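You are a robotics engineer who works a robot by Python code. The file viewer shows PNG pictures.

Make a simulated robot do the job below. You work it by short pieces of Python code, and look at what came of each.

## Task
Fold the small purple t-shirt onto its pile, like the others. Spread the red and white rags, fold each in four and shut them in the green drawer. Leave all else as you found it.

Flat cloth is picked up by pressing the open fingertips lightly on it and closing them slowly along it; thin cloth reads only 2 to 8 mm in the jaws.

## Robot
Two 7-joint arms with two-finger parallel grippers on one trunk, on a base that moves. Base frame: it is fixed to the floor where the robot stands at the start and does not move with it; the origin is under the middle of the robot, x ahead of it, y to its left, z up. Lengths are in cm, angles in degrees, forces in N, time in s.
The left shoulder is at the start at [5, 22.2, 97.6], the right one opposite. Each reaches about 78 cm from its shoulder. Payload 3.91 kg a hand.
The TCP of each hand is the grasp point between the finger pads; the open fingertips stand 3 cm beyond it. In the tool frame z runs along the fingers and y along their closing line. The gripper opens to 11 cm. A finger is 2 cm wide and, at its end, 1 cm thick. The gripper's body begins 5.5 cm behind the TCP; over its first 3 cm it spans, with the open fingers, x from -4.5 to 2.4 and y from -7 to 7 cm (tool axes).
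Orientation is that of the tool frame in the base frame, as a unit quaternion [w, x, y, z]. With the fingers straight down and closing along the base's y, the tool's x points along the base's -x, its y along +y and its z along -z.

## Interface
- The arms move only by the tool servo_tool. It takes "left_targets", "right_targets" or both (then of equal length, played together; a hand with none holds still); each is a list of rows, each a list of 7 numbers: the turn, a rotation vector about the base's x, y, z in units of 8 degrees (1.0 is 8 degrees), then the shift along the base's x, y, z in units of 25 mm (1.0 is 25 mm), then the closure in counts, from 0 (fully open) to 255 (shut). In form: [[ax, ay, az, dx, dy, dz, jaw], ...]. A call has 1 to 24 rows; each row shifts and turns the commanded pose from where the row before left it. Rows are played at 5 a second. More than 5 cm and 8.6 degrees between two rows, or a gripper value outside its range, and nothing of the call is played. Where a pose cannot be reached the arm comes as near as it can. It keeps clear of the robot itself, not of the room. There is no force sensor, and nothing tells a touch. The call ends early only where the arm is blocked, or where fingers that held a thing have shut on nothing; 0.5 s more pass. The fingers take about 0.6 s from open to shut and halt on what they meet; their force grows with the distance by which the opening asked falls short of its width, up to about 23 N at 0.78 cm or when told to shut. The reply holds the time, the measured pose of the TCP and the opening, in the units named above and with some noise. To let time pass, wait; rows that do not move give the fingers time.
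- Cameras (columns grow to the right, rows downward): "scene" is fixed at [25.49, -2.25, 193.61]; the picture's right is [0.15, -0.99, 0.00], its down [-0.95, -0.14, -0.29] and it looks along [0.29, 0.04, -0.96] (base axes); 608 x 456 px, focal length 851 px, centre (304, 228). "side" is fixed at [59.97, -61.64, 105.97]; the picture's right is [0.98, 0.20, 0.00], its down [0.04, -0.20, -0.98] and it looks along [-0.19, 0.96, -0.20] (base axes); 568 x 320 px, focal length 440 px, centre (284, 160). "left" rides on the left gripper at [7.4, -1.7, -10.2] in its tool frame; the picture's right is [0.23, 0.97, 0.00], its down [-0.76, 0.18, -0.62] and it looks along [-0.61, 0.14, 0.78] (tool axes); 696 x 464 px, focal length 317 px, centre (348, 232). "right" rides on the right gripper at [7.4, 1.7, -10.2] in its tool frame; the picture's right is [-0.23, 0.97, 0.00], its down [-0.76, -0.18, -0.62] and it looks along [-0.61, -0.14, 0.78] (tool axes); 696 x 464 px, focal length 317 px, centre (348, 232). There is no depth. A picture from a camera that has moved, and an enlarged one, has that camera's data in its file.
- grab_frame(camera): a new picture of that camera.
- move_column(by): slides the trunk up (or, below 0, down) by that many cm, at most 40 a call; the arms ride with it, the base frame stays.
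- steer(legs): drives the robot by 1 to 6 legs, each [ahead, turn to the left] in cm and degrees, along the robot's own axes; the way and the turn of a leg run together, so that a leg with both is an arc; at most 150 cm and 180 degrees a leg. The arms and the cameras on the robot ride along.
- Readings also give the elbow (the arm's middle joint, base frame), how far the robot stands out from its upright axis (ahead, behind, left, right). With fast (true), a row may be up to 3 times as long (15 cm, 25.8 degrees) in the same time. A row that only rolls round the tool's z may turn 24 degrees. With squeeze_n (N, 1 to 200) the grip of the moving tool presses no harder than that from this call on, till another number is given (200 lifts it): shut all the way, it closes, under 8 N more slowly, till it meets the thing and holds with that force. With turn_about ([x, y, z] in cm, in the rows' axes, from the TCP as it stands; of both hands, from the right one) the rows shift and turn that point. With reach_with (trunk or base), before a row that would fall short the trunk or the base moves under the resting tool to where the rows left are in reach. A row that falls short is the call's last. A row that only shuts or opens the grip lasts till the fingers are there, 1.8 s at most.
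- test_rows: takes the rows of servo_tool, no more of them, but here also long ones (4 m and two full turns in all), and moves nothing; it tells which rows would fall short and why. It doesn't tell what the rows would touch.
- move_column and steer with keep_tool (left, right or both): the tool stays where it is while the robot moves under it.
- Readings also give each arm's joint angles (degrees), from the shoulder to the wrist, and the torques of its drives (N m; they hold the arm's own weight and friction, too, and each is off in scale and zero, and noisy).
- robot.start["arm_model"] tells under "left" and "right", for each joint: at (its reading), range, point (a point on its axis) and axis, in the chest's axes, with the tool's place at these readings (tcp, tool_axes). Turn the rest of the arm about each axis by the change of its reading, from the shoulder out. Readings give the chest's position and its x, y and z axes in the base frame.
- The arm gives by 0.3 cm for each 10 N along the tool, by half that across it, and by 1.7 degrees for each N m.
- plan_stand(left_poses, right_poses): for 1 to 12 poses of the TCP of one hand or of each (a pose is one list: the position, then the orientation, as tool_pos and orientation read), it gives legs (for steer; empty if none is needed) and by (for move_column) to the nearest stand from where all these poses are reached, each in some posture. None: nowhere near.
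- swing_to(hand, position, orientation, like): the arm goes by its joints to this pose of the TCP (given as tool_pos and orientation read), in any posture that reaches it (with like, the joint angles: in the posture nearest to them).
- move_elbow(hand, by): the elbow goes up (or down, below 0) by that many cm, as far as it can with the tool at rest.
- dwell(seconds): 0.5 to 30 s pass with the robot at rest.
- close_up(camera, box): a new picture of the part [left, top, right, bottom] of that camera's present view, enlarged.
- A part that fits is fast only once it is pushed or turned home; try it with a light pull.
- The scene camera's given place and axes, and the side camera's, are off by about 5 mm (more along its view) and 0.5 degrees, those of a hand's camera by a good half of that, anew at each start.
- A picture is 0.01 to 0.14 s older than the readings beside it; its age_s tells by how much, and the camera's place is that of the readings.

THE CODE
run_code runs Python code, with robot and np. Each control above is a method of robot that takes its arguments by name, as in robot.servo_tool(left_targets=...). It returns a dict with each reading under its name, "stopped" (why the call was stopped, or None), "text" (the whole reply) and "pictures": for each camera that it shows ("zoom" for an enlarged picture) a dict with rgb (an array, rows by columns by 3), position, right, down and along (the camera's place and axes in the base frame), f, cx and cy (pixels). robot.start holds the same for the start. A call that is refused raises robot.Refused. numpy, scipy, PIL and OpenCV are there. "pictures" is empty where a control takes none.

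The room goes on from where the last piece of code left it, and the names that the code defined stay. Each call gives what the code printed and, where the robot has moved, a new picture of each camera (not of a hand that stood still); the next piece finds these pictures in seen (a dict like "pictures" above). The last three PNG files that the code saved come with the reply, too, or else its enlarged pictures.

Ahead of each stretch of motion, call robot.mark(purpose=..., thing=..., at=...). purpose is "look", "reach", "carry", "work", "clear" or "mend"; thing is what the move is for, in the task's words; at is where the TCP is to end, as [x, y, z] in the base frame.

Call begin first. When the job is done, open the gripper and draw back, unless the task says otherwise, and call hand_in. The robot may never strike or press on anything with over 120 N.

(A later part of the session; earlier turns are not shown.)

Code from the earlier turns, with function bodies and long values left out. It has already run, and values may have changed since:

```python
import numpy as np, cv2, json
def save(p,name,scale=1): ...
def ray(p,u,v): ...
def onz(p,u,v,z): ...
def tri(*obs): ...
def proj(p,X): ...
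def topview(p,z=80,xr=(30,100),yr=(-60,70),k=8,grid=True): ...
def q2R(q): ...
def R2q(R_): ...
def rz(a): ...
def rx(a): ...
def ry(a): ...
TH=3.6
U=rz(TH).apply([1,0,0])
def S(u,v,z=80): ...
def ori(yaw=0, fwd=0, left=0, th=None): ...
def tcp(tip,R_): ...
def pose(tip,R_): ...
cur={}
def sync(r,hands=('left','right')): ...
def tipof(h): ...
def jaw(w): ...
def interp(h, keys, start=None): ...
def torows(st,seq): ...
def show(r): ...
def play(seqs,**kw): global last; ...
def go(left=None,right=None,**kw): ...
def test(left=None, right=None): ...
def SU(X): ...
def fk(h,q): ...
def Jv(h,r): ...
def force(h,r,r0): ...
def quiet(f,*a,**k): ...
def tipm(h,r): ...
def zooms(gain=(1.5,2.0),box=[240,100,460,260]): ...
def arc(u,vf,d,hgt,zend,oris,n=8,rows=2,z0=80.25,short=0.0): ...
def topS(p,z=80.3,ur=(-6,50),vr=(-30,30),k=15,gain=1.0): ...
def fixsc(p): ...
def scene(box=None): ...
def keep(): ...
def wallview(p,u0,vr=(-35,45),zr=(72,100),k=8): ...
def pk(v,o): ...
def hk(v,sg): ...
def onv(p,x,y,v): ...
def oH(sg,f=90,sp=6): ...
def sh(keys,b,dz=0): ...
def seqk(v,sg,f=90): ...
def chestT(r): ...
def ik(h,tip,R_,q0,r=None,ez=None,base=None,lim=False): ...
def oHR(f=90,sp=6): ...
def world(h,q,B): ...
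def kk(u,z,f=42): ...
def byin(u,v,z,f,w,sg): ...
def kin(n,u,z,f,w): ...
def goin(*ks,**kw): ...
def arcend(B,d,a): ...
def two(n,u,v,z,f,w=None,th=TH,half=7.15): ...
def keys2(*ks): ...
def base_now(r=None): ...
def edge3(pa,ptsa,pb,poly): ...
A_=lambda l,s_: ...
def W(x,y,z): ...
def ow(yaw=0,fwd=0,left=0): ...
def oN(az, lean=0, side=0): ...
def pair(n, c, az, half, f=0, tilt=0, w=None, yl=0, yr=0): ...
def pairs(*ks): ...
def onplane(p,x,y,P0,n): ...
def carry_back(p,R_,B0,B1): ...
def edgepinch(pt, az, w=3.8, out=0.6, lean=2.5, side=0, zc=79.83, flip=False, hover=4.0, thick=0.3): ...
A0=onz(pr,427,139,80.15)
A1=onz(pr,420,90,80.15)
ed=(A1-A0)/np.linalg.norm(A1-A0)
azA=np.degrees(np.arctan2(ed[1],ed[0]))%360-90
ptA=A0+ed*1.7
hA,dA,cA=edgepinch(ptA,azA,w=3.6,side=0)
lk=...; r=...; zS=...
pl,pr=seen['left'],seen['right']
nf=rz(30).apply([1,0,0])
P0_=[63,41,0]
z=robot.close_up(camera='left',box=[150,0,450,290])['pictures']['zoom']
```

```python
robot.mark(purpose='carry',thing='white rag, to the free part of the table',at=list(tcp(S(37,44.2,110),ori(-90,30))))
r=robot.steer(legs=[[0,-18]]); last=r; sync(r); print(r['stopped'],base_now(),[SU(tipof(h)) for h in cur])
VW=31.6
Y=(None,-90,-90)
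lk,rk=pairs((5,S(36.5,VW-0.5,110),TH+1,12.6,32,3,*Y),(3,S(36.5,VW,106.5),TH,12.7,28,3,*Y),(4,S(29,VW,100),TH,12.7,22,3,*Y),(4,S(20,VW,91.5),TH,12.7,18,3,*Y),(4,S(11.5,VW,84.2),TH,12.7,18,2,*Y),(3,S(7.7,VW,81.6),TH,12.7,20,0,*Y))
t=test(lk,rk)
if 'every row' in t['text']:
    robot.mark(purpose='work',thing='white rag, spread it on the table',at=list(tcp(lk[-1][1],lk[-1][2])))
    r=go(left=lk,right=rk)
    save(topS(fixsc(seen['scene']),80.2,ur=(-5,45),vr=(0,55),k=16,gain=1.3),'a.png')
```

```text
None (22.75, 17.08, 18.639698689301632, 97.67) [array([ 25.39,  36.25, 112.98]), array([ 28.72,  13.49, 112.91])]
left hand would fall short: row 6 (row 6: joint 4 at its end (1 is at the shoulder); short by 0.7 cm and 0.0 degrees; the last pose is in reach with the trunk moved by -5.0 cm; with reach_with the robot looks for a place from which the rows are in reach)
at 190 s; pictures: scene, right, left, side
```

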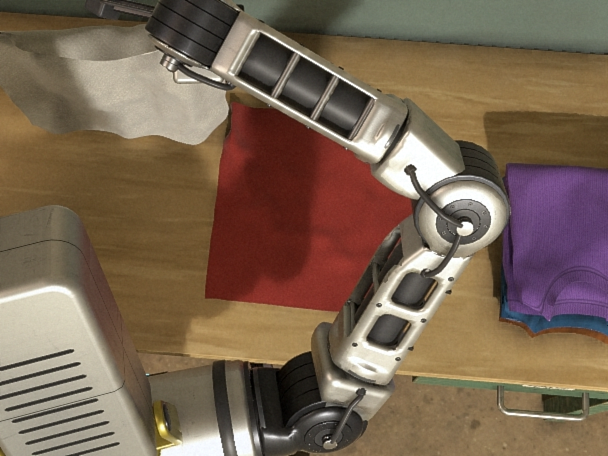

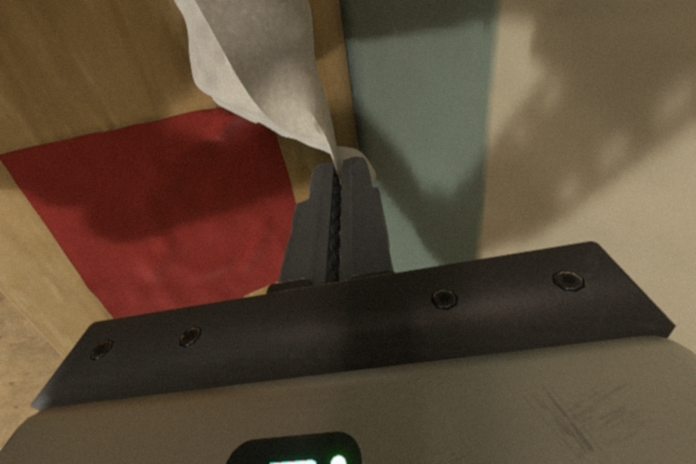

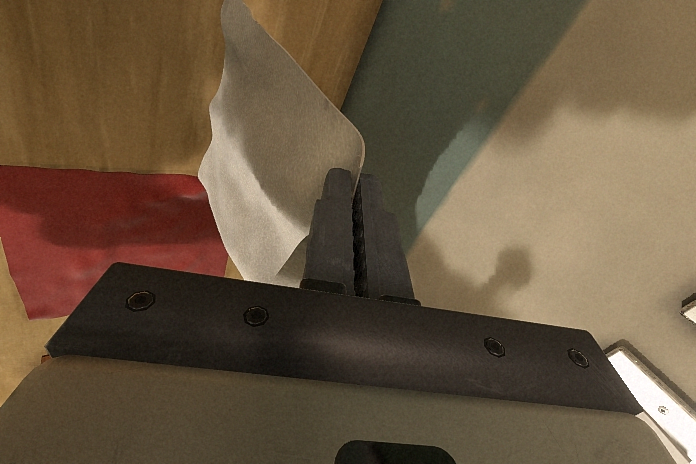

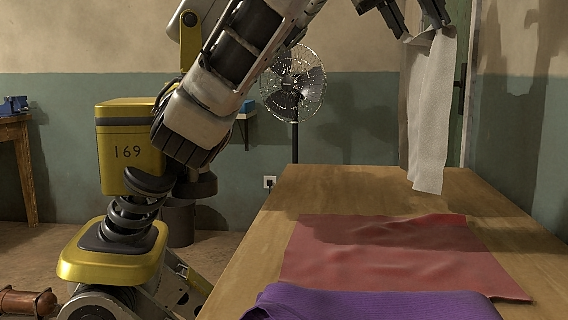

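```python
keep()
lk,rk=pairs((6,S(37.5,VW-0.3,110),TH+1,12.6,32,3,*Y),(3,S(37,VW,106.5),TH,12.7,28,3,*Y),(4,S(29.5,VW,100),TH,12.7,22,3,*Y),(4,S(20.5,VW,91.5),TH,12.7,16,3,*Y),(4,S(12,VW,84.2),TH,12.7,14,1,*Y),(3,S(8.0,VW,81.4),TH,12.7,14,0,*Y))
t=test(lk,rk)
if 'every row' in t['text']:
    robot.mark(purpose='work',thing='white rag, spread it on the table',at=list(tcp(lk[-1][1],lk[-1][2])))
    r=go(left=lk,right=rk)
    save(topS(fixsc(seen['scene']),80.2,ur=(-5,45),vr=(0,55),k=16,gain=1.3),'a.png')
```

```text
every row is in reach
t 196.7 stopped None chest z 97.66
  left tip [48.2  45.5  81.36] err [-0.02 -0.01 -0.04] 0.4 w 0.26 q [102.6, 63.3, -90.3, 140.5, 89.5, -85.9, -27.3] tau [7.83, -0.82, 4.87, -1.44, -0.33, 0.09, -0.18] elb [26.2, 68.8, 101.0]
  right tip [49.8  20.12 81.4 ] err [-0.   -0.07 -0.  ] 0.5 w 0.24 q [131.5, 17.4, -108.1, 138.2, -76.5, 67.7, 38.0] tau [6.22, 1.19, 2.64, -3.08, -0.06, 0.06, -0.03] elb [57.8, -2.1, 116.4]
at 197 s; pictures: scene, right, left, side, a.png
```

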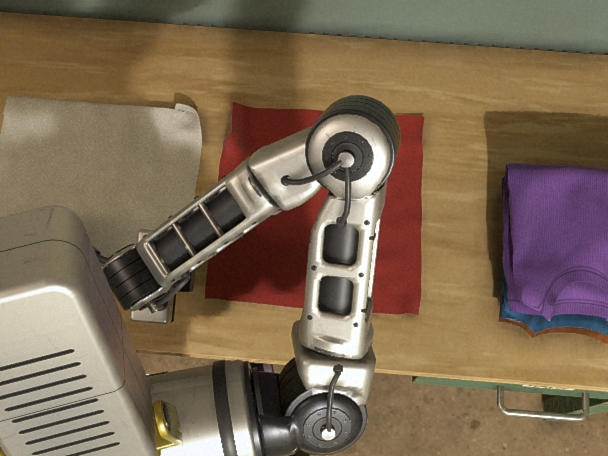

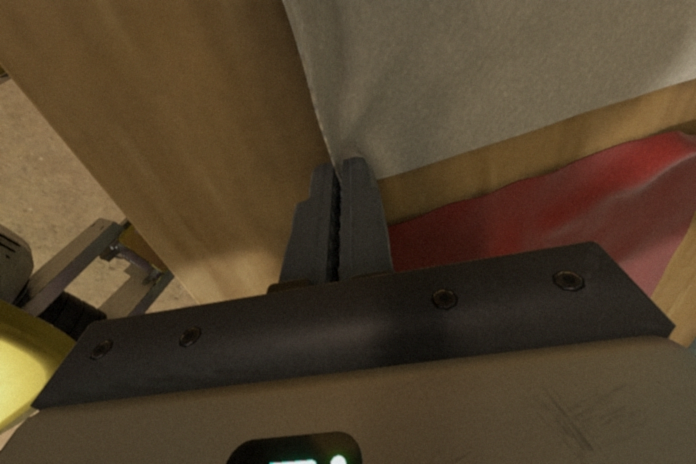

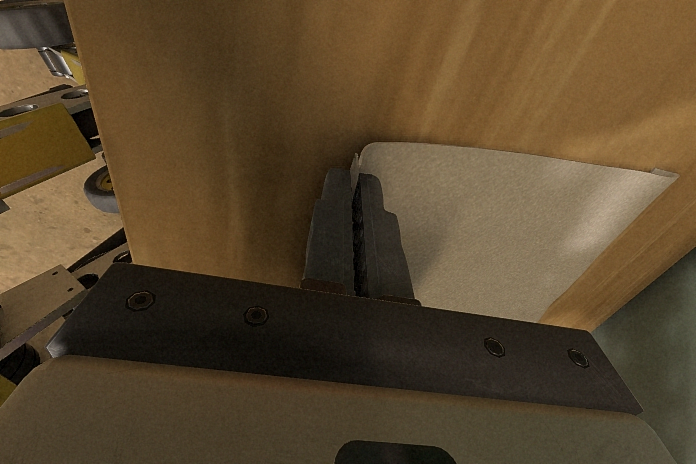

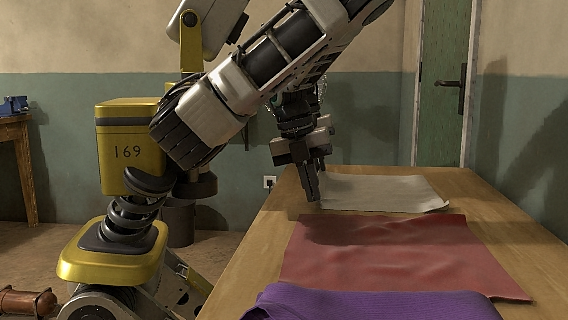

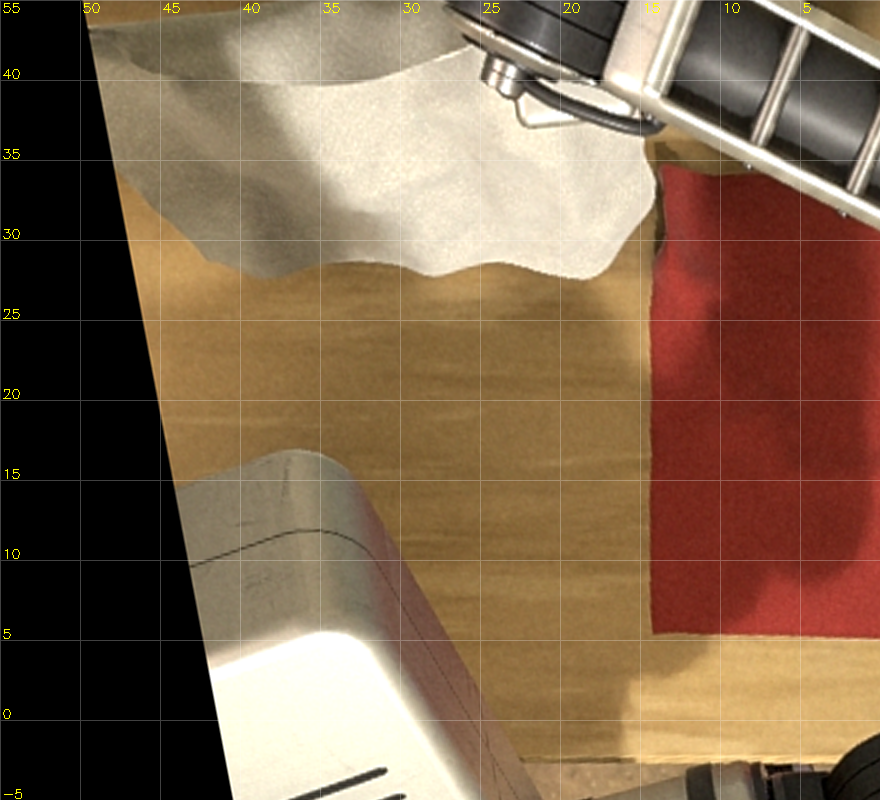

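```python
keep()
lk,rk=pairs((3,S(7.2,VW,81.1),TH,12.7,10,0,2.4,-90,-90),(4,S(3.6,VW,81.1),TH,12.7,0,0,2.6,-90,-90),(4,S(6,VW,87),TH,12.7,2,0,3.8,-90,-90),(7,S(29,VW,89),TH,12.9,2,0,3.8,-90,-90))
t=test(lk,rk)
if 'every row' in t['text']:
    robot.mark(purpose='clear',thing='white rag',at=list(tcp(lk[-1][1],lk[-1][2])))
    r=go(left=lk,right=rk)
    save(topS(scene([0,40,300,330]),80.2,ur=(-5,45),vr=(0,55),k=16,gain=1.3),'a.png')
    z=robot.close_up(camera='side',box=[280,140,500,240])['pictures']['zoom']; save(np.clip(z['rgb']*1.3,0,255),'c.png',1.8)
```

```text
every row is in reach
t 201.4 stopped None chest z 97.64
  left tip [69.15 47.04 88.97] err [-0.   -0.01 -0.03] 0.2 w 3.79 q [106.3, 24.5, -91.3, 69.8, 101.0, -98.6, -58.9] tau [14.83, 0.57, 5.74, -0.7, -0.18, 0.16, -0.21] elb [42.4, 58.3, 105.4]
  right tip [70.72 21.34 89.08] err [-0.03  0.03  0.08] 0.5 w 3.79 q [119.4, 27.9, -106.0, 88.9, -65.9, 88.5, -17.7] tau [10.29, -0.77, 4.03, -3.1, 0.08, -0.02, -0.01] elb [61.2, -6.3, 110.5]
at 201 s; pictures: scene, right, left, side, a.png, c.png
```

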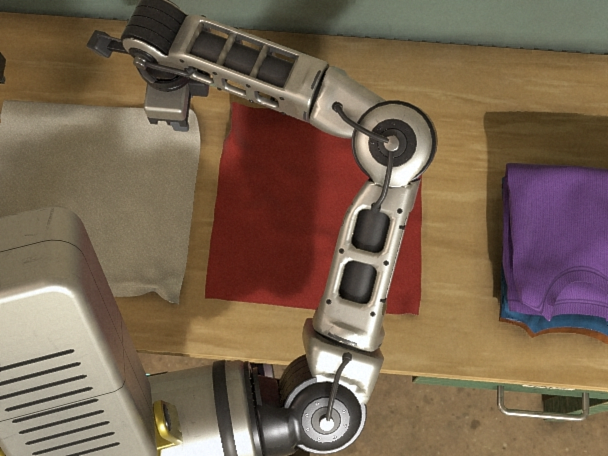

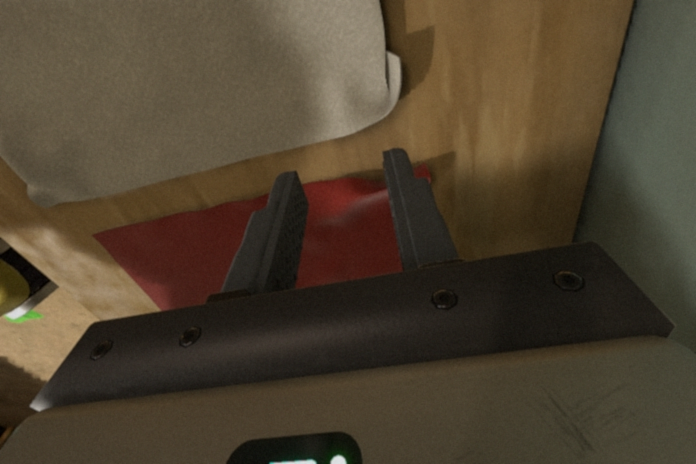

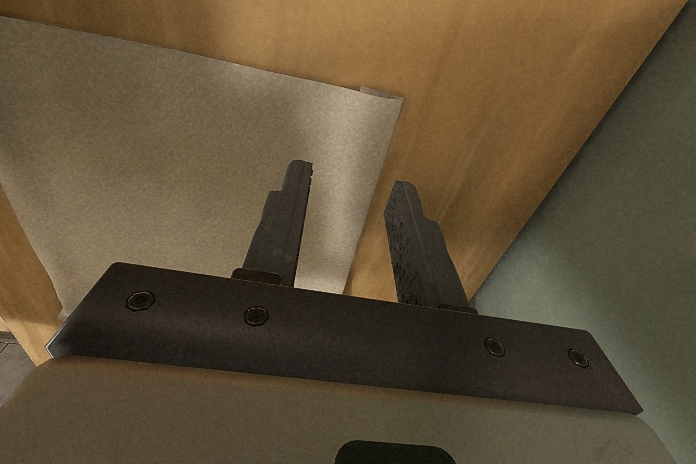

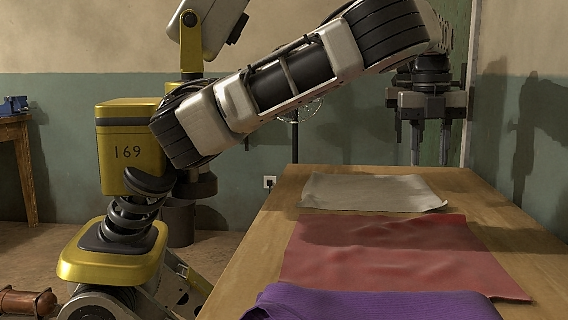

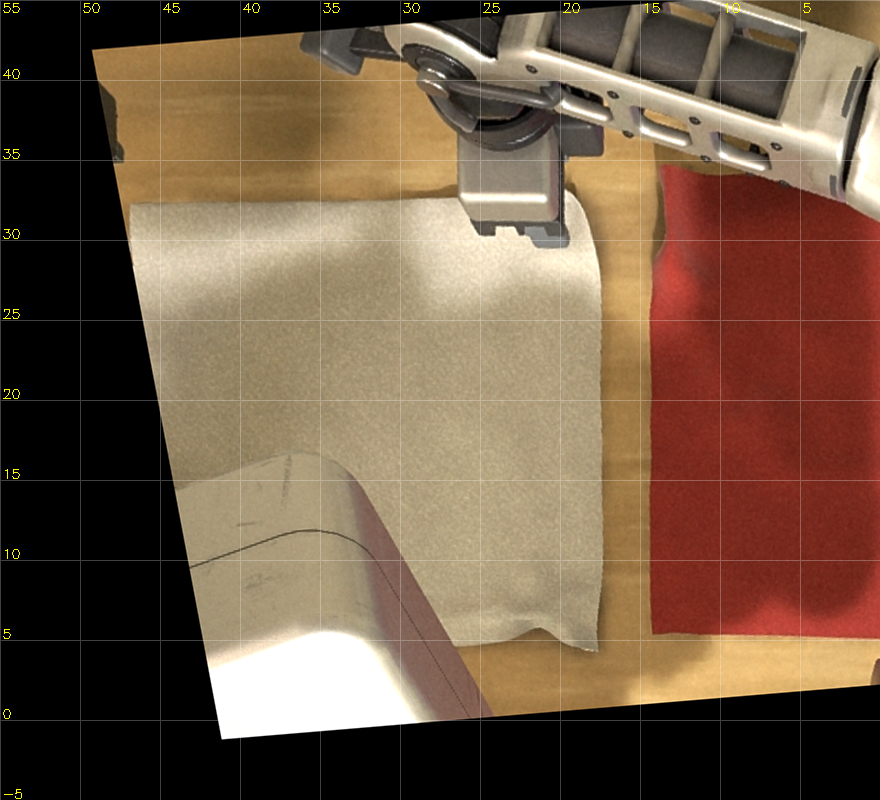

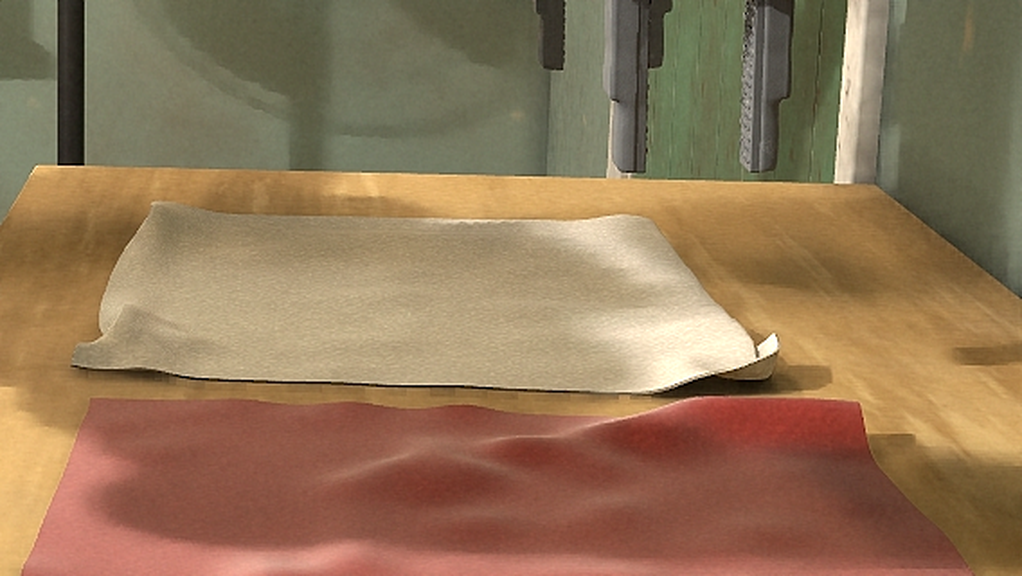

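```python
keep()
zl=robot.close_up(camera='left',box=[320,55,440,155])['pictures']['zoom']; save(np.clip(zl['rgb']*1.6,0,255),'a.png',1.4)
zr=robot.close_up(camera='right',box=[310,0,450,160])['pictures']['zoom']; save(np.clip(zr['rgb']*1.7,0,255),'b.png',1.4)
zd=robot.close_up(camera='side',box=[400,165,470,220])['pictures']['zoom']; save(np.clip(zd['rgb']*1.3,0,255),'c.png',1.8)
pl,pr=seen['left'],seen['right']
for uv in ((403,98),(361,87),(360,92),(0,17),(343,293)): print(uv,SU(onz(pl,*uv,80.3)))
for uv in ((28,196),(0,160),(340,138),(387,50),(380,0),(400,60)): print(uv,SU(onz(pr,*uv,80.4)))
```

```text
(403, 98) [32.42 46.74 80.3 ]
(361, 87) [29.53 46.78 80.3 ]
(360, 92) [29.54 46.47 80.3 ]
(0, 17) [ 9.04 45.84 80.3 ]
(343, 293) [32.86 26.81 80.3 ]
(28, 196) [ 3.48 19.   80.4 ]
(0, 160) [ 4.03 21.98 80.4 ]
(340, 138) [28.3  17.69 80.4 ]
(387, 50) [32.44 22.37 80.4 ]
(380, 0) [32.43 24.9  80.4 ]
(400, 60) [33.14 21.64 80.4 ]
at 201 s; pictures: a.png, b.png, c.png
```

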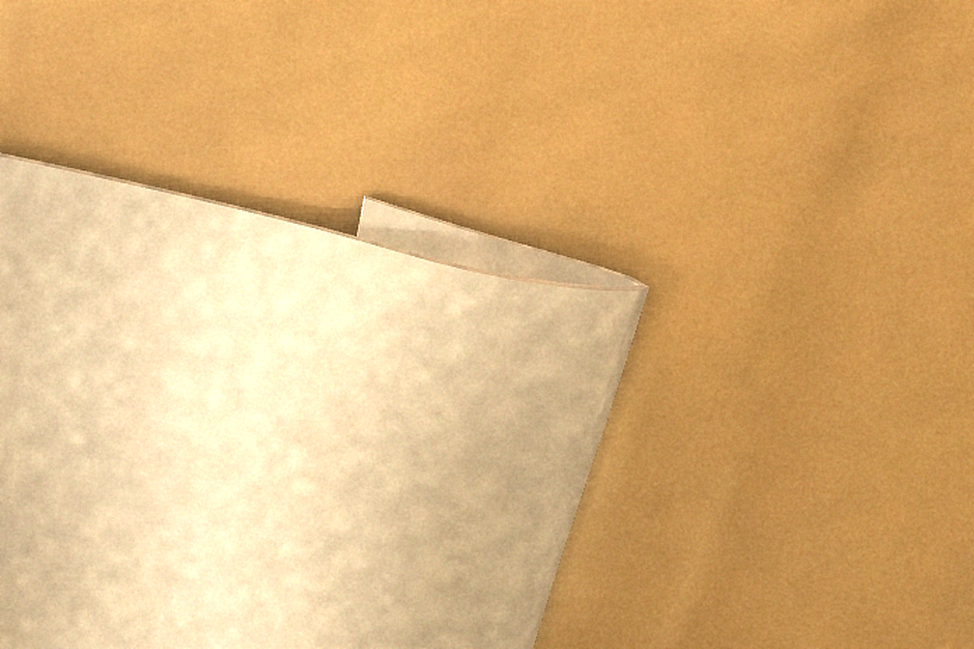

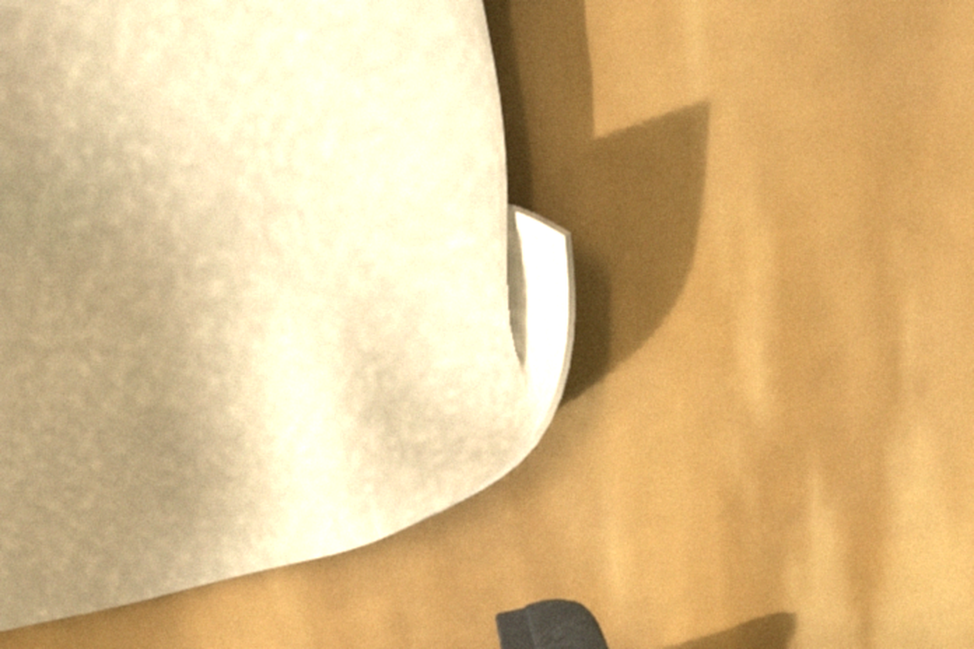

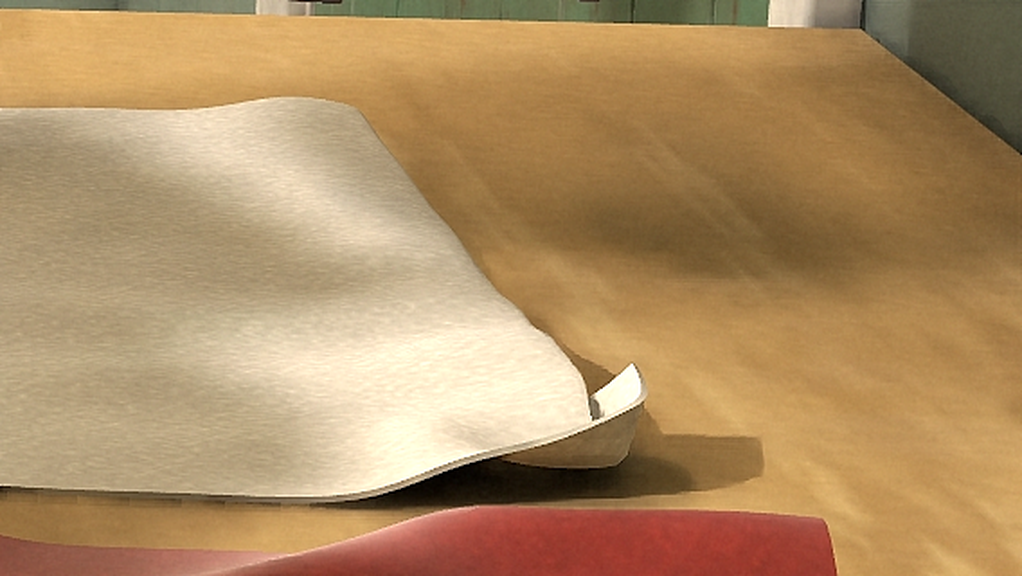

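```python
hl,dl,cl=edgepinch(S(26.8,46.55),TH-90,w=3.2,flip=True,hover=3)
hr,dr,cr=edgepinch(S(26.5,17.6),TH+90,w=3.2,hover=3)
cl[0]=(6,)+cl[0][1:];cr[0]=(6,)+cr[0][1:]
lk=[(11,)+hl]+dl;rk=[(11,)+hr]+dr
up_l=[(6,cl[0][1]+U*0.5+W(0,0,6.5),ori(0,22,0),0)];up_r=[(6,cr[0][1]+U*0.5+W(0,0,6.5),ori(0,22,0),0)]
t=test([lk[0],lk[2]]+up_l,[rk[0],rk[2]]+up_r)
if 'every row' in t['text']:
    robot.mark(purpose='mend',thing='white rag, tucked far edge',at=list(tcp(up_l[0][1],up_l[0][2])))
    r=quiet(go,left=lk,right=rk)
    r=go(left=cl+up_l,right=cr+up_r)
    zd=robot.close_up(camera='side',box=[280,120,500,240])['pictures']['zoom']; save(np.clip(zd['rgb']*1.3,0,255),'c.png',1.8)
```

```text
every row is in reach
t 209.0 stopped None chest z 97.6
  left tip [67.53 46.59 86.46] err [ 0.05 -0.08  0.05] 0.3 w 0.24 q [107.8, 40.2, -95.8, 100.7, 88.7, -77.5, 46.7] tau [12.07, -0.22, 5.83, -1.81, -0.53, 0.14, -0.22] elb [36.5, 63.8, 104.8]
  right tip [68.67 22.36 86.48] err [-0.01 -0.01  0.08] 0.5 w 0.24 q [116.8, 29.6, -102.2, 110.5, -89.4, 84.7, -85.6] tau [9.29, 0.32, 3.98, -2.41, -0.24, 0.23, -0.03] elb [61.6, -7.0, 109.3]
at 209 s; pictures: scene, right, left, side, c.png
```

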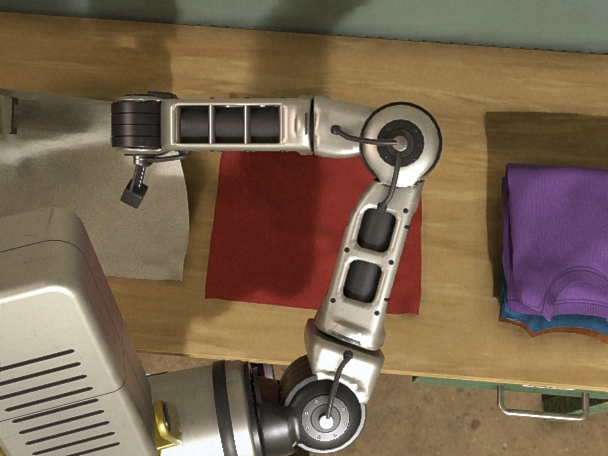

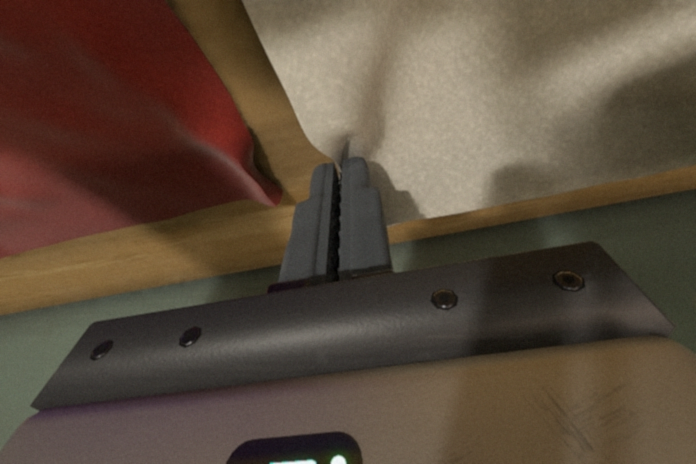

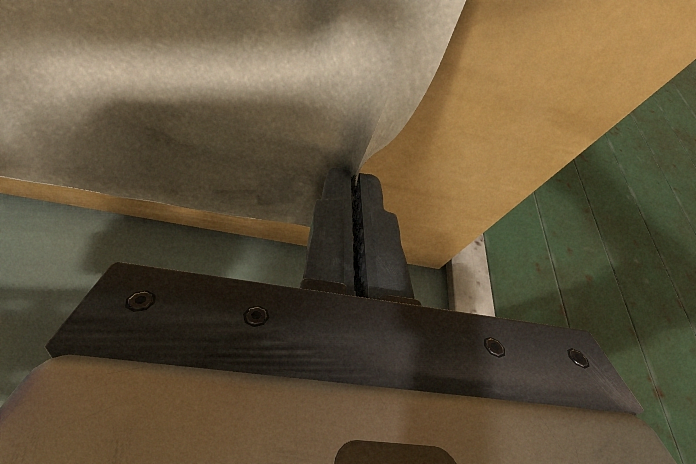

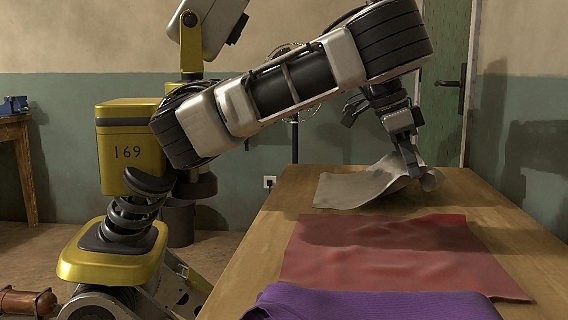

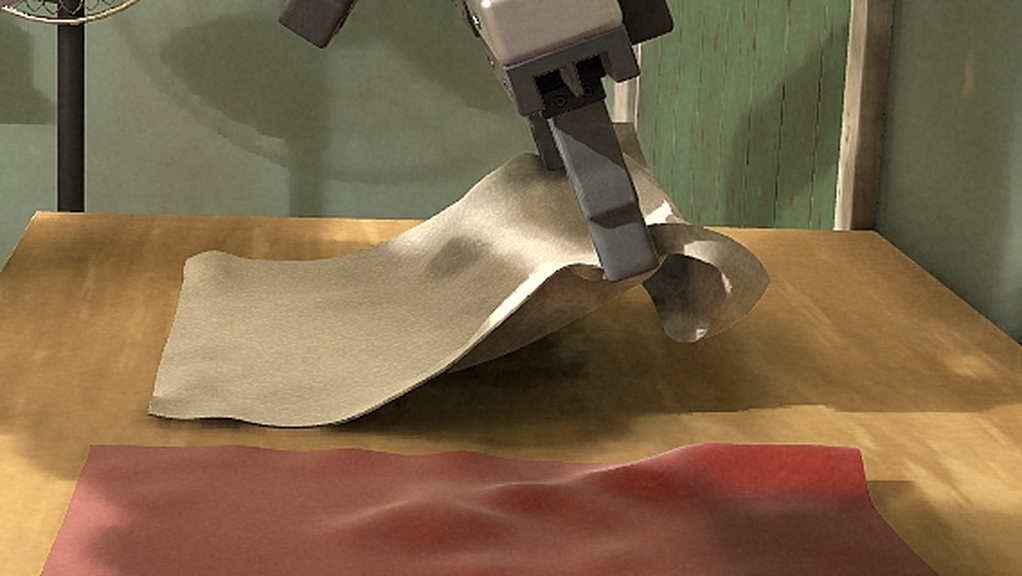

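```python
keep()
zd=robot.close_up(camera='side',box=[385,140,465,200])['pictures']['zoom']; save(np.clip(zd['rgb']*1.6,0,255),'c.png',2)
print(zd['rgb'].shape)
for v in (20,26,32): print(v,onv(seen['side'],428,192,v),onv(seen['side'],445,178,v))
print(SU(onz(fixsc(seen['scene']),182,281,80.2)))
```

```text
(320, 568, 3)
20 [29.19 20.   83.1 ] [32.09 20.   85.93]
26 [30.35 26.   81.45] [33.46 26.   84.49]
32 [31.51 32.   79.81] [34.83 32.   83.05]
[ 7.55 17.65 80.2 ]
at 209 s; pictures: c.png
```

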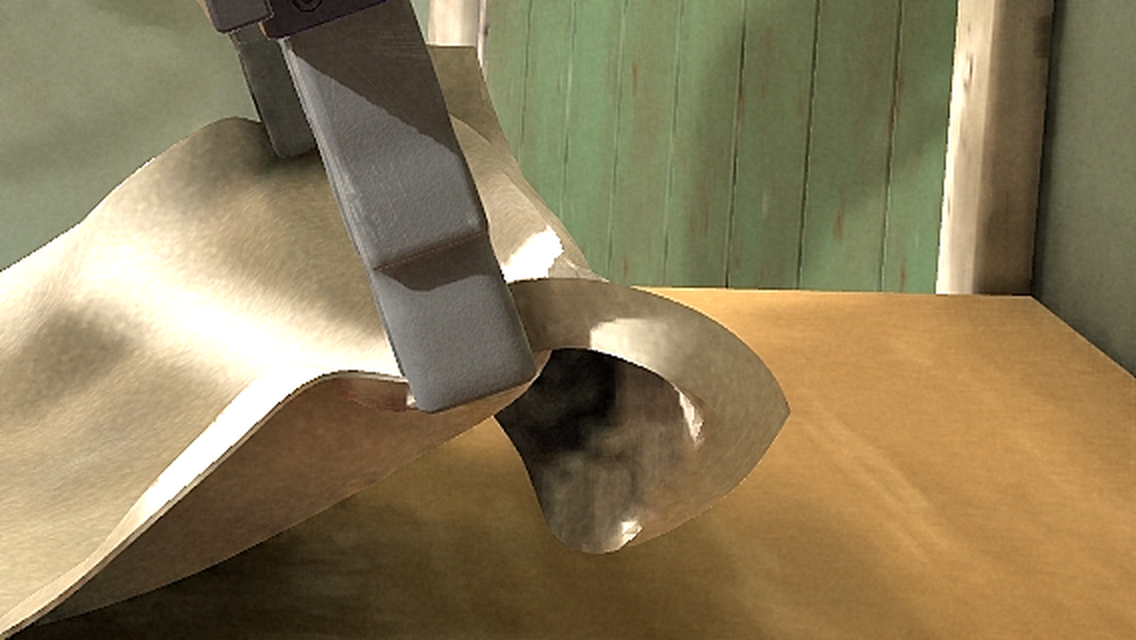

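```python
tl,tr=SU(tipof('left')),SU(tipof('right'));print(tl,tr)
lk=[(6,S(31.5,tl[1]+0.4,86.5),ori(0,42,0),0)];rk=[(6,S(31.2,tr[1]-0.4,86.5),ori(0,46,0),0)]
t=test(lk,rk)
if 'every row' in t['text']:
    r=go(left=lk,right=rk)
    zd=robot.close_up(camera='side',box=[300,120,500,240])['pictures']['zoom']; save(np.clip(zd['rgb']*1.4,0,255),'c.png',2)
```

```text
[27.3  44.25 86.41] [27.   19.9  86.41]
every row is in reach
t 211.0 stopped None chest z 97.62
  left tip [71.69 47.06 86.53] err [ 0.06 -0.25  0.04] 0.5 w 0.24 q [104.9, 44.2, -98.3, 108.1, 67.2, -62.1, 56.7] tau [12.09, 1.5, 6.2, -2.7, -1.08, -0.37, -0.18] elb [35.1, 65.1, 103.2]
  right tip [72.8  22.43 86.5 ] err [-0.09  0.19  0.02] 0.7 w 0.24 q [118.0, 27.6, -110.4, 119.4, -116.1, 84.3, -71.3] tau [8.63, 0.53, 3.2, -2.76, -0.43, 0.94, 0.06] elb [61.6, -6.1, 109.8]
at 212 s; pictures: scene, right, left, side, c.png
```

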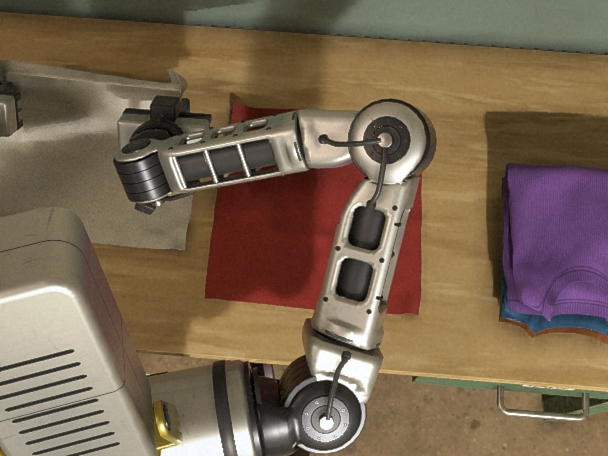

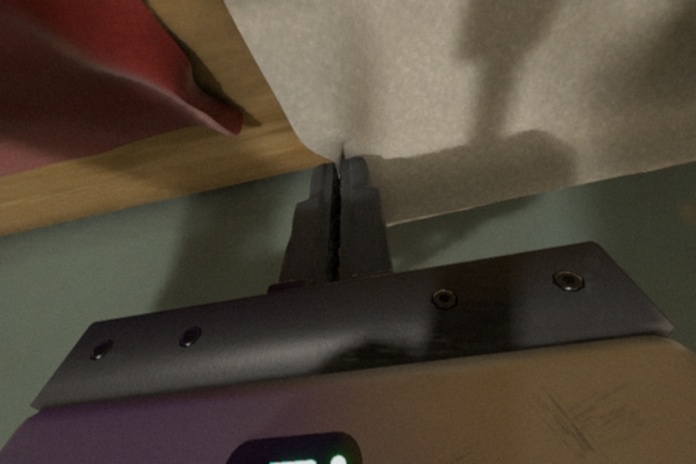

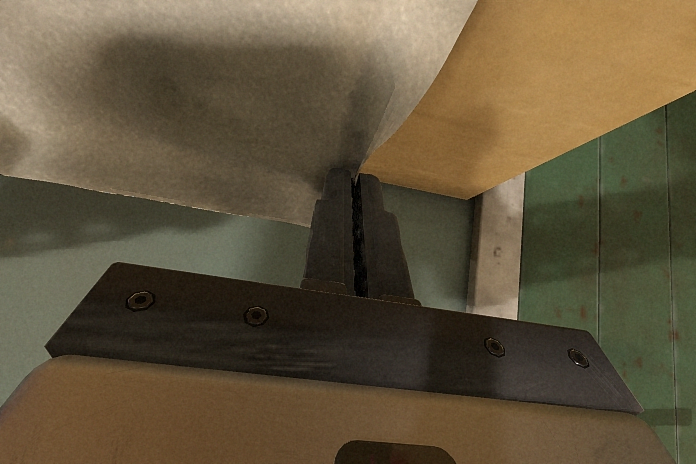

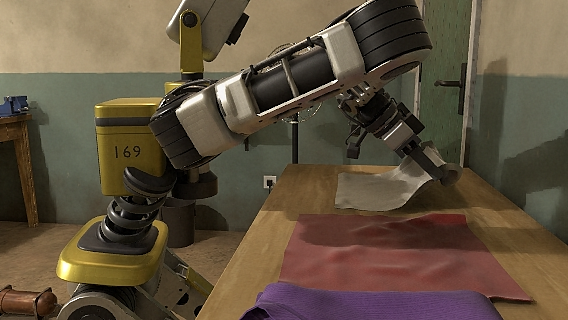

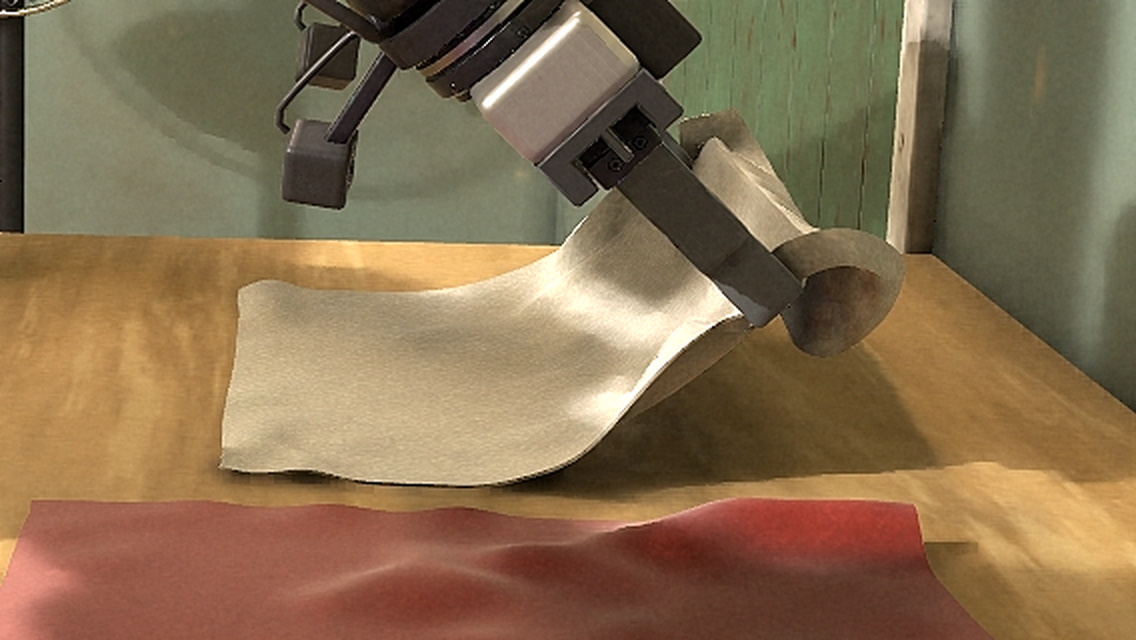

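```python
keep()
def lr(n,u,z,f,dv=0,w=None): return (n,S(u,44.25+dv,z),ori(0,f,0),w),(n,S(u-0.3,19.9-dv,z),ori(0,f,0),w)
ks=[lr(4,32.3,84.0,50),lr(5,29.0,82.8,50),lr(5,25.5,81.6,42)]
lk,rk=[k[0] for k in ks],[k[1] for k in ks]
t=test(lk,rk)
if 'every row' in t['text']:
    r=go(left=lk,right=rk)
    zd=robot.close_up(camera='side',box=[290,130,490,240])['pictures']['zoom']; save(np.clip(zd['rgb']*1.4,0,255),'c.png',2)
    save(topS(scene([0,40,300,330]),80.2,ur=(-5,45),vr=(0,55),k=16,gain=1.3),'a.png')
```

```text
every row is in reach
t 215.3 stopped None chest z 97.63
  left tip [65.68 46.47 81.65] err [ 0.01 -0.09  0.05] 0.2 w 0.24 q [100.4, 52.0, -101.2, 123.8, 55.4, -63.2, 67.4] tau [9.81, 1.17, 5.56, -0.67, -0.77, 0.07, -0.16] elb [31.9, 67.1, 100.8]
  right tip [66.88 22.27 81.6 ] err [-0.02  0.02  0.01] 0.3 w 0.24 q [113.7, 23.3, -111.1, 127.3, -116.6, 88.0, -59.3] tau [8.04, 0.75, 3.08, -1.42, -0.47, 0.42, 0.06] elb [62.4, -3.6, 108.2]
at 215 s; pictures: scene, right, left, side, c.png, a.png
```

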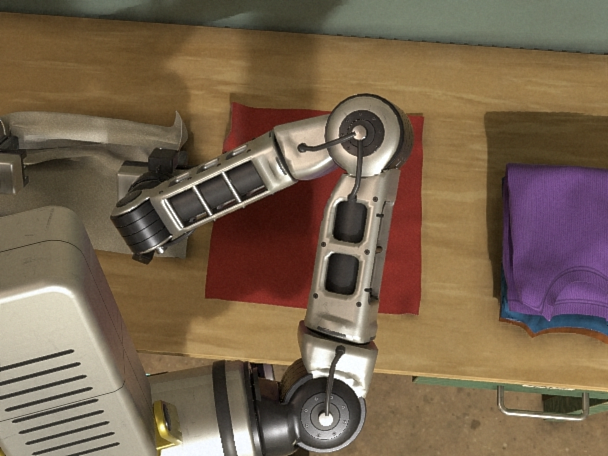

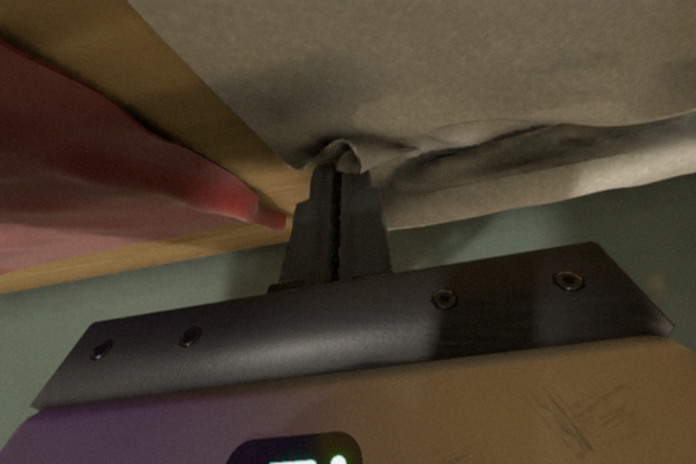

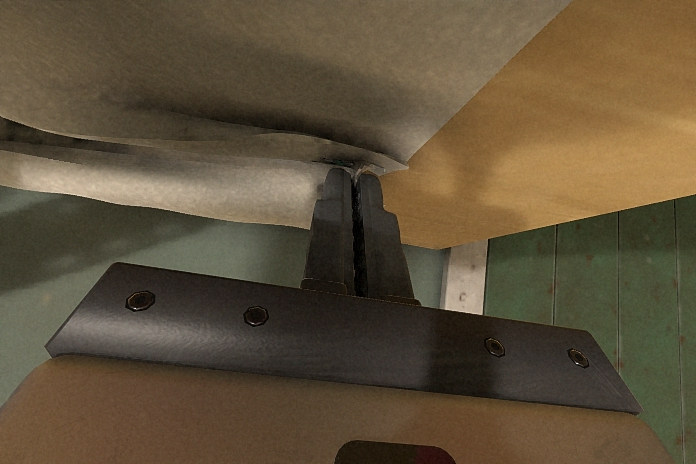

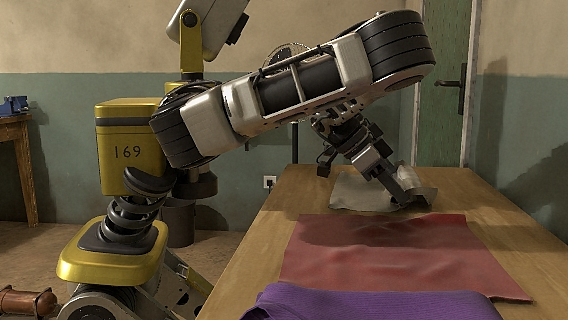

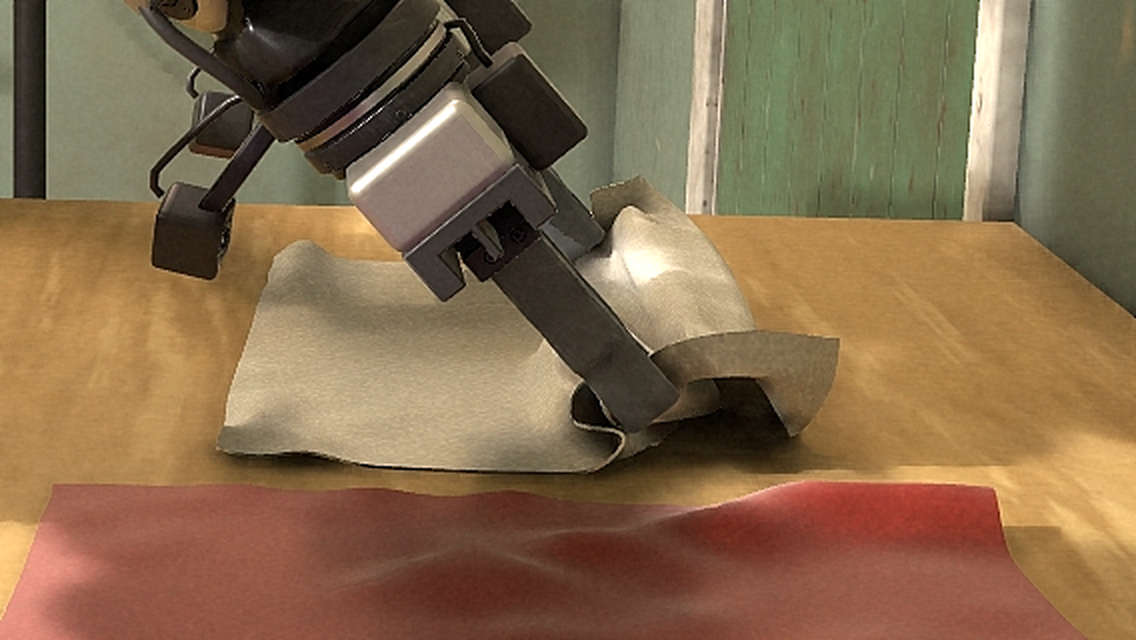

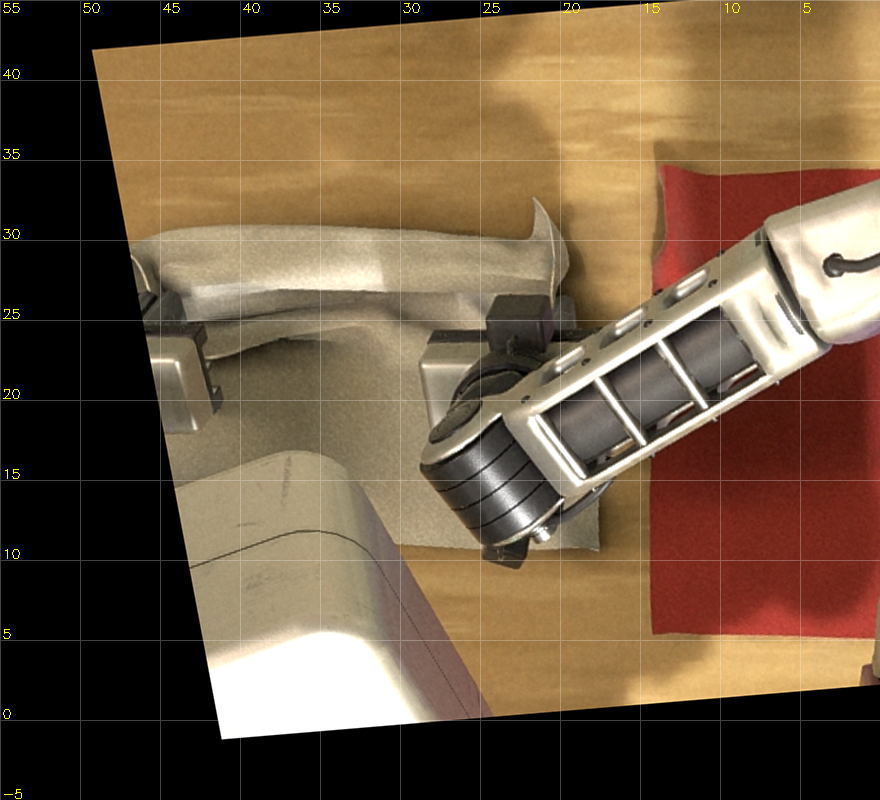

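```python
keep()
ks=[lr(6,24.3,81.1,12),lr(3,24.0,80.9,-5)]
lk,rk=[k[0] for k in ks],[k[1] for k in ks]
t=test(lk,rk)
if 'every row' in t['text']:
    r=go(left=lk,right=rk)
    zd=robot.close_up(camera='side',box=[290,130,490,240])['pictures']['zoom']; save(np.clip(zd['rgb']*1.4,0,255),'c.png',2)
    save(topS(scene([0,40,300,330]),80.2,ur=(-5,45),vr=(0,55),k=16,gain=1.3),'a.png')
```

```text
every row is in reach
t 217.6 stopped None chest z 97.74
  left tip [64.13 46.39 80.97] err [-0.05 -0.08  0.07] 0.1 w 0.24 q [102.5, 30.3, -99.1, 83.1, 104.2, -92.6, 36.8] tau [13.32, 0.29, 5.44, -0.98, -0.52, -0.13, -0.16] elb [40.9, 60.7, 103.2]
  right tip [65.35 22.15 80.94] err [-0.02 -0.02  0.04] 0.6 w 0.24 q [104.3, 29.7, -98.8, 98.2, -72.5, 87.2, -98.1] tau [9.12, 0.32, 4.02, -1.39, 0.21, 0.22, -0.01] elb [63.5, -6.4, 104.1]
at 218 s; pictures: scene, right, left, side, c.png, a.png
```

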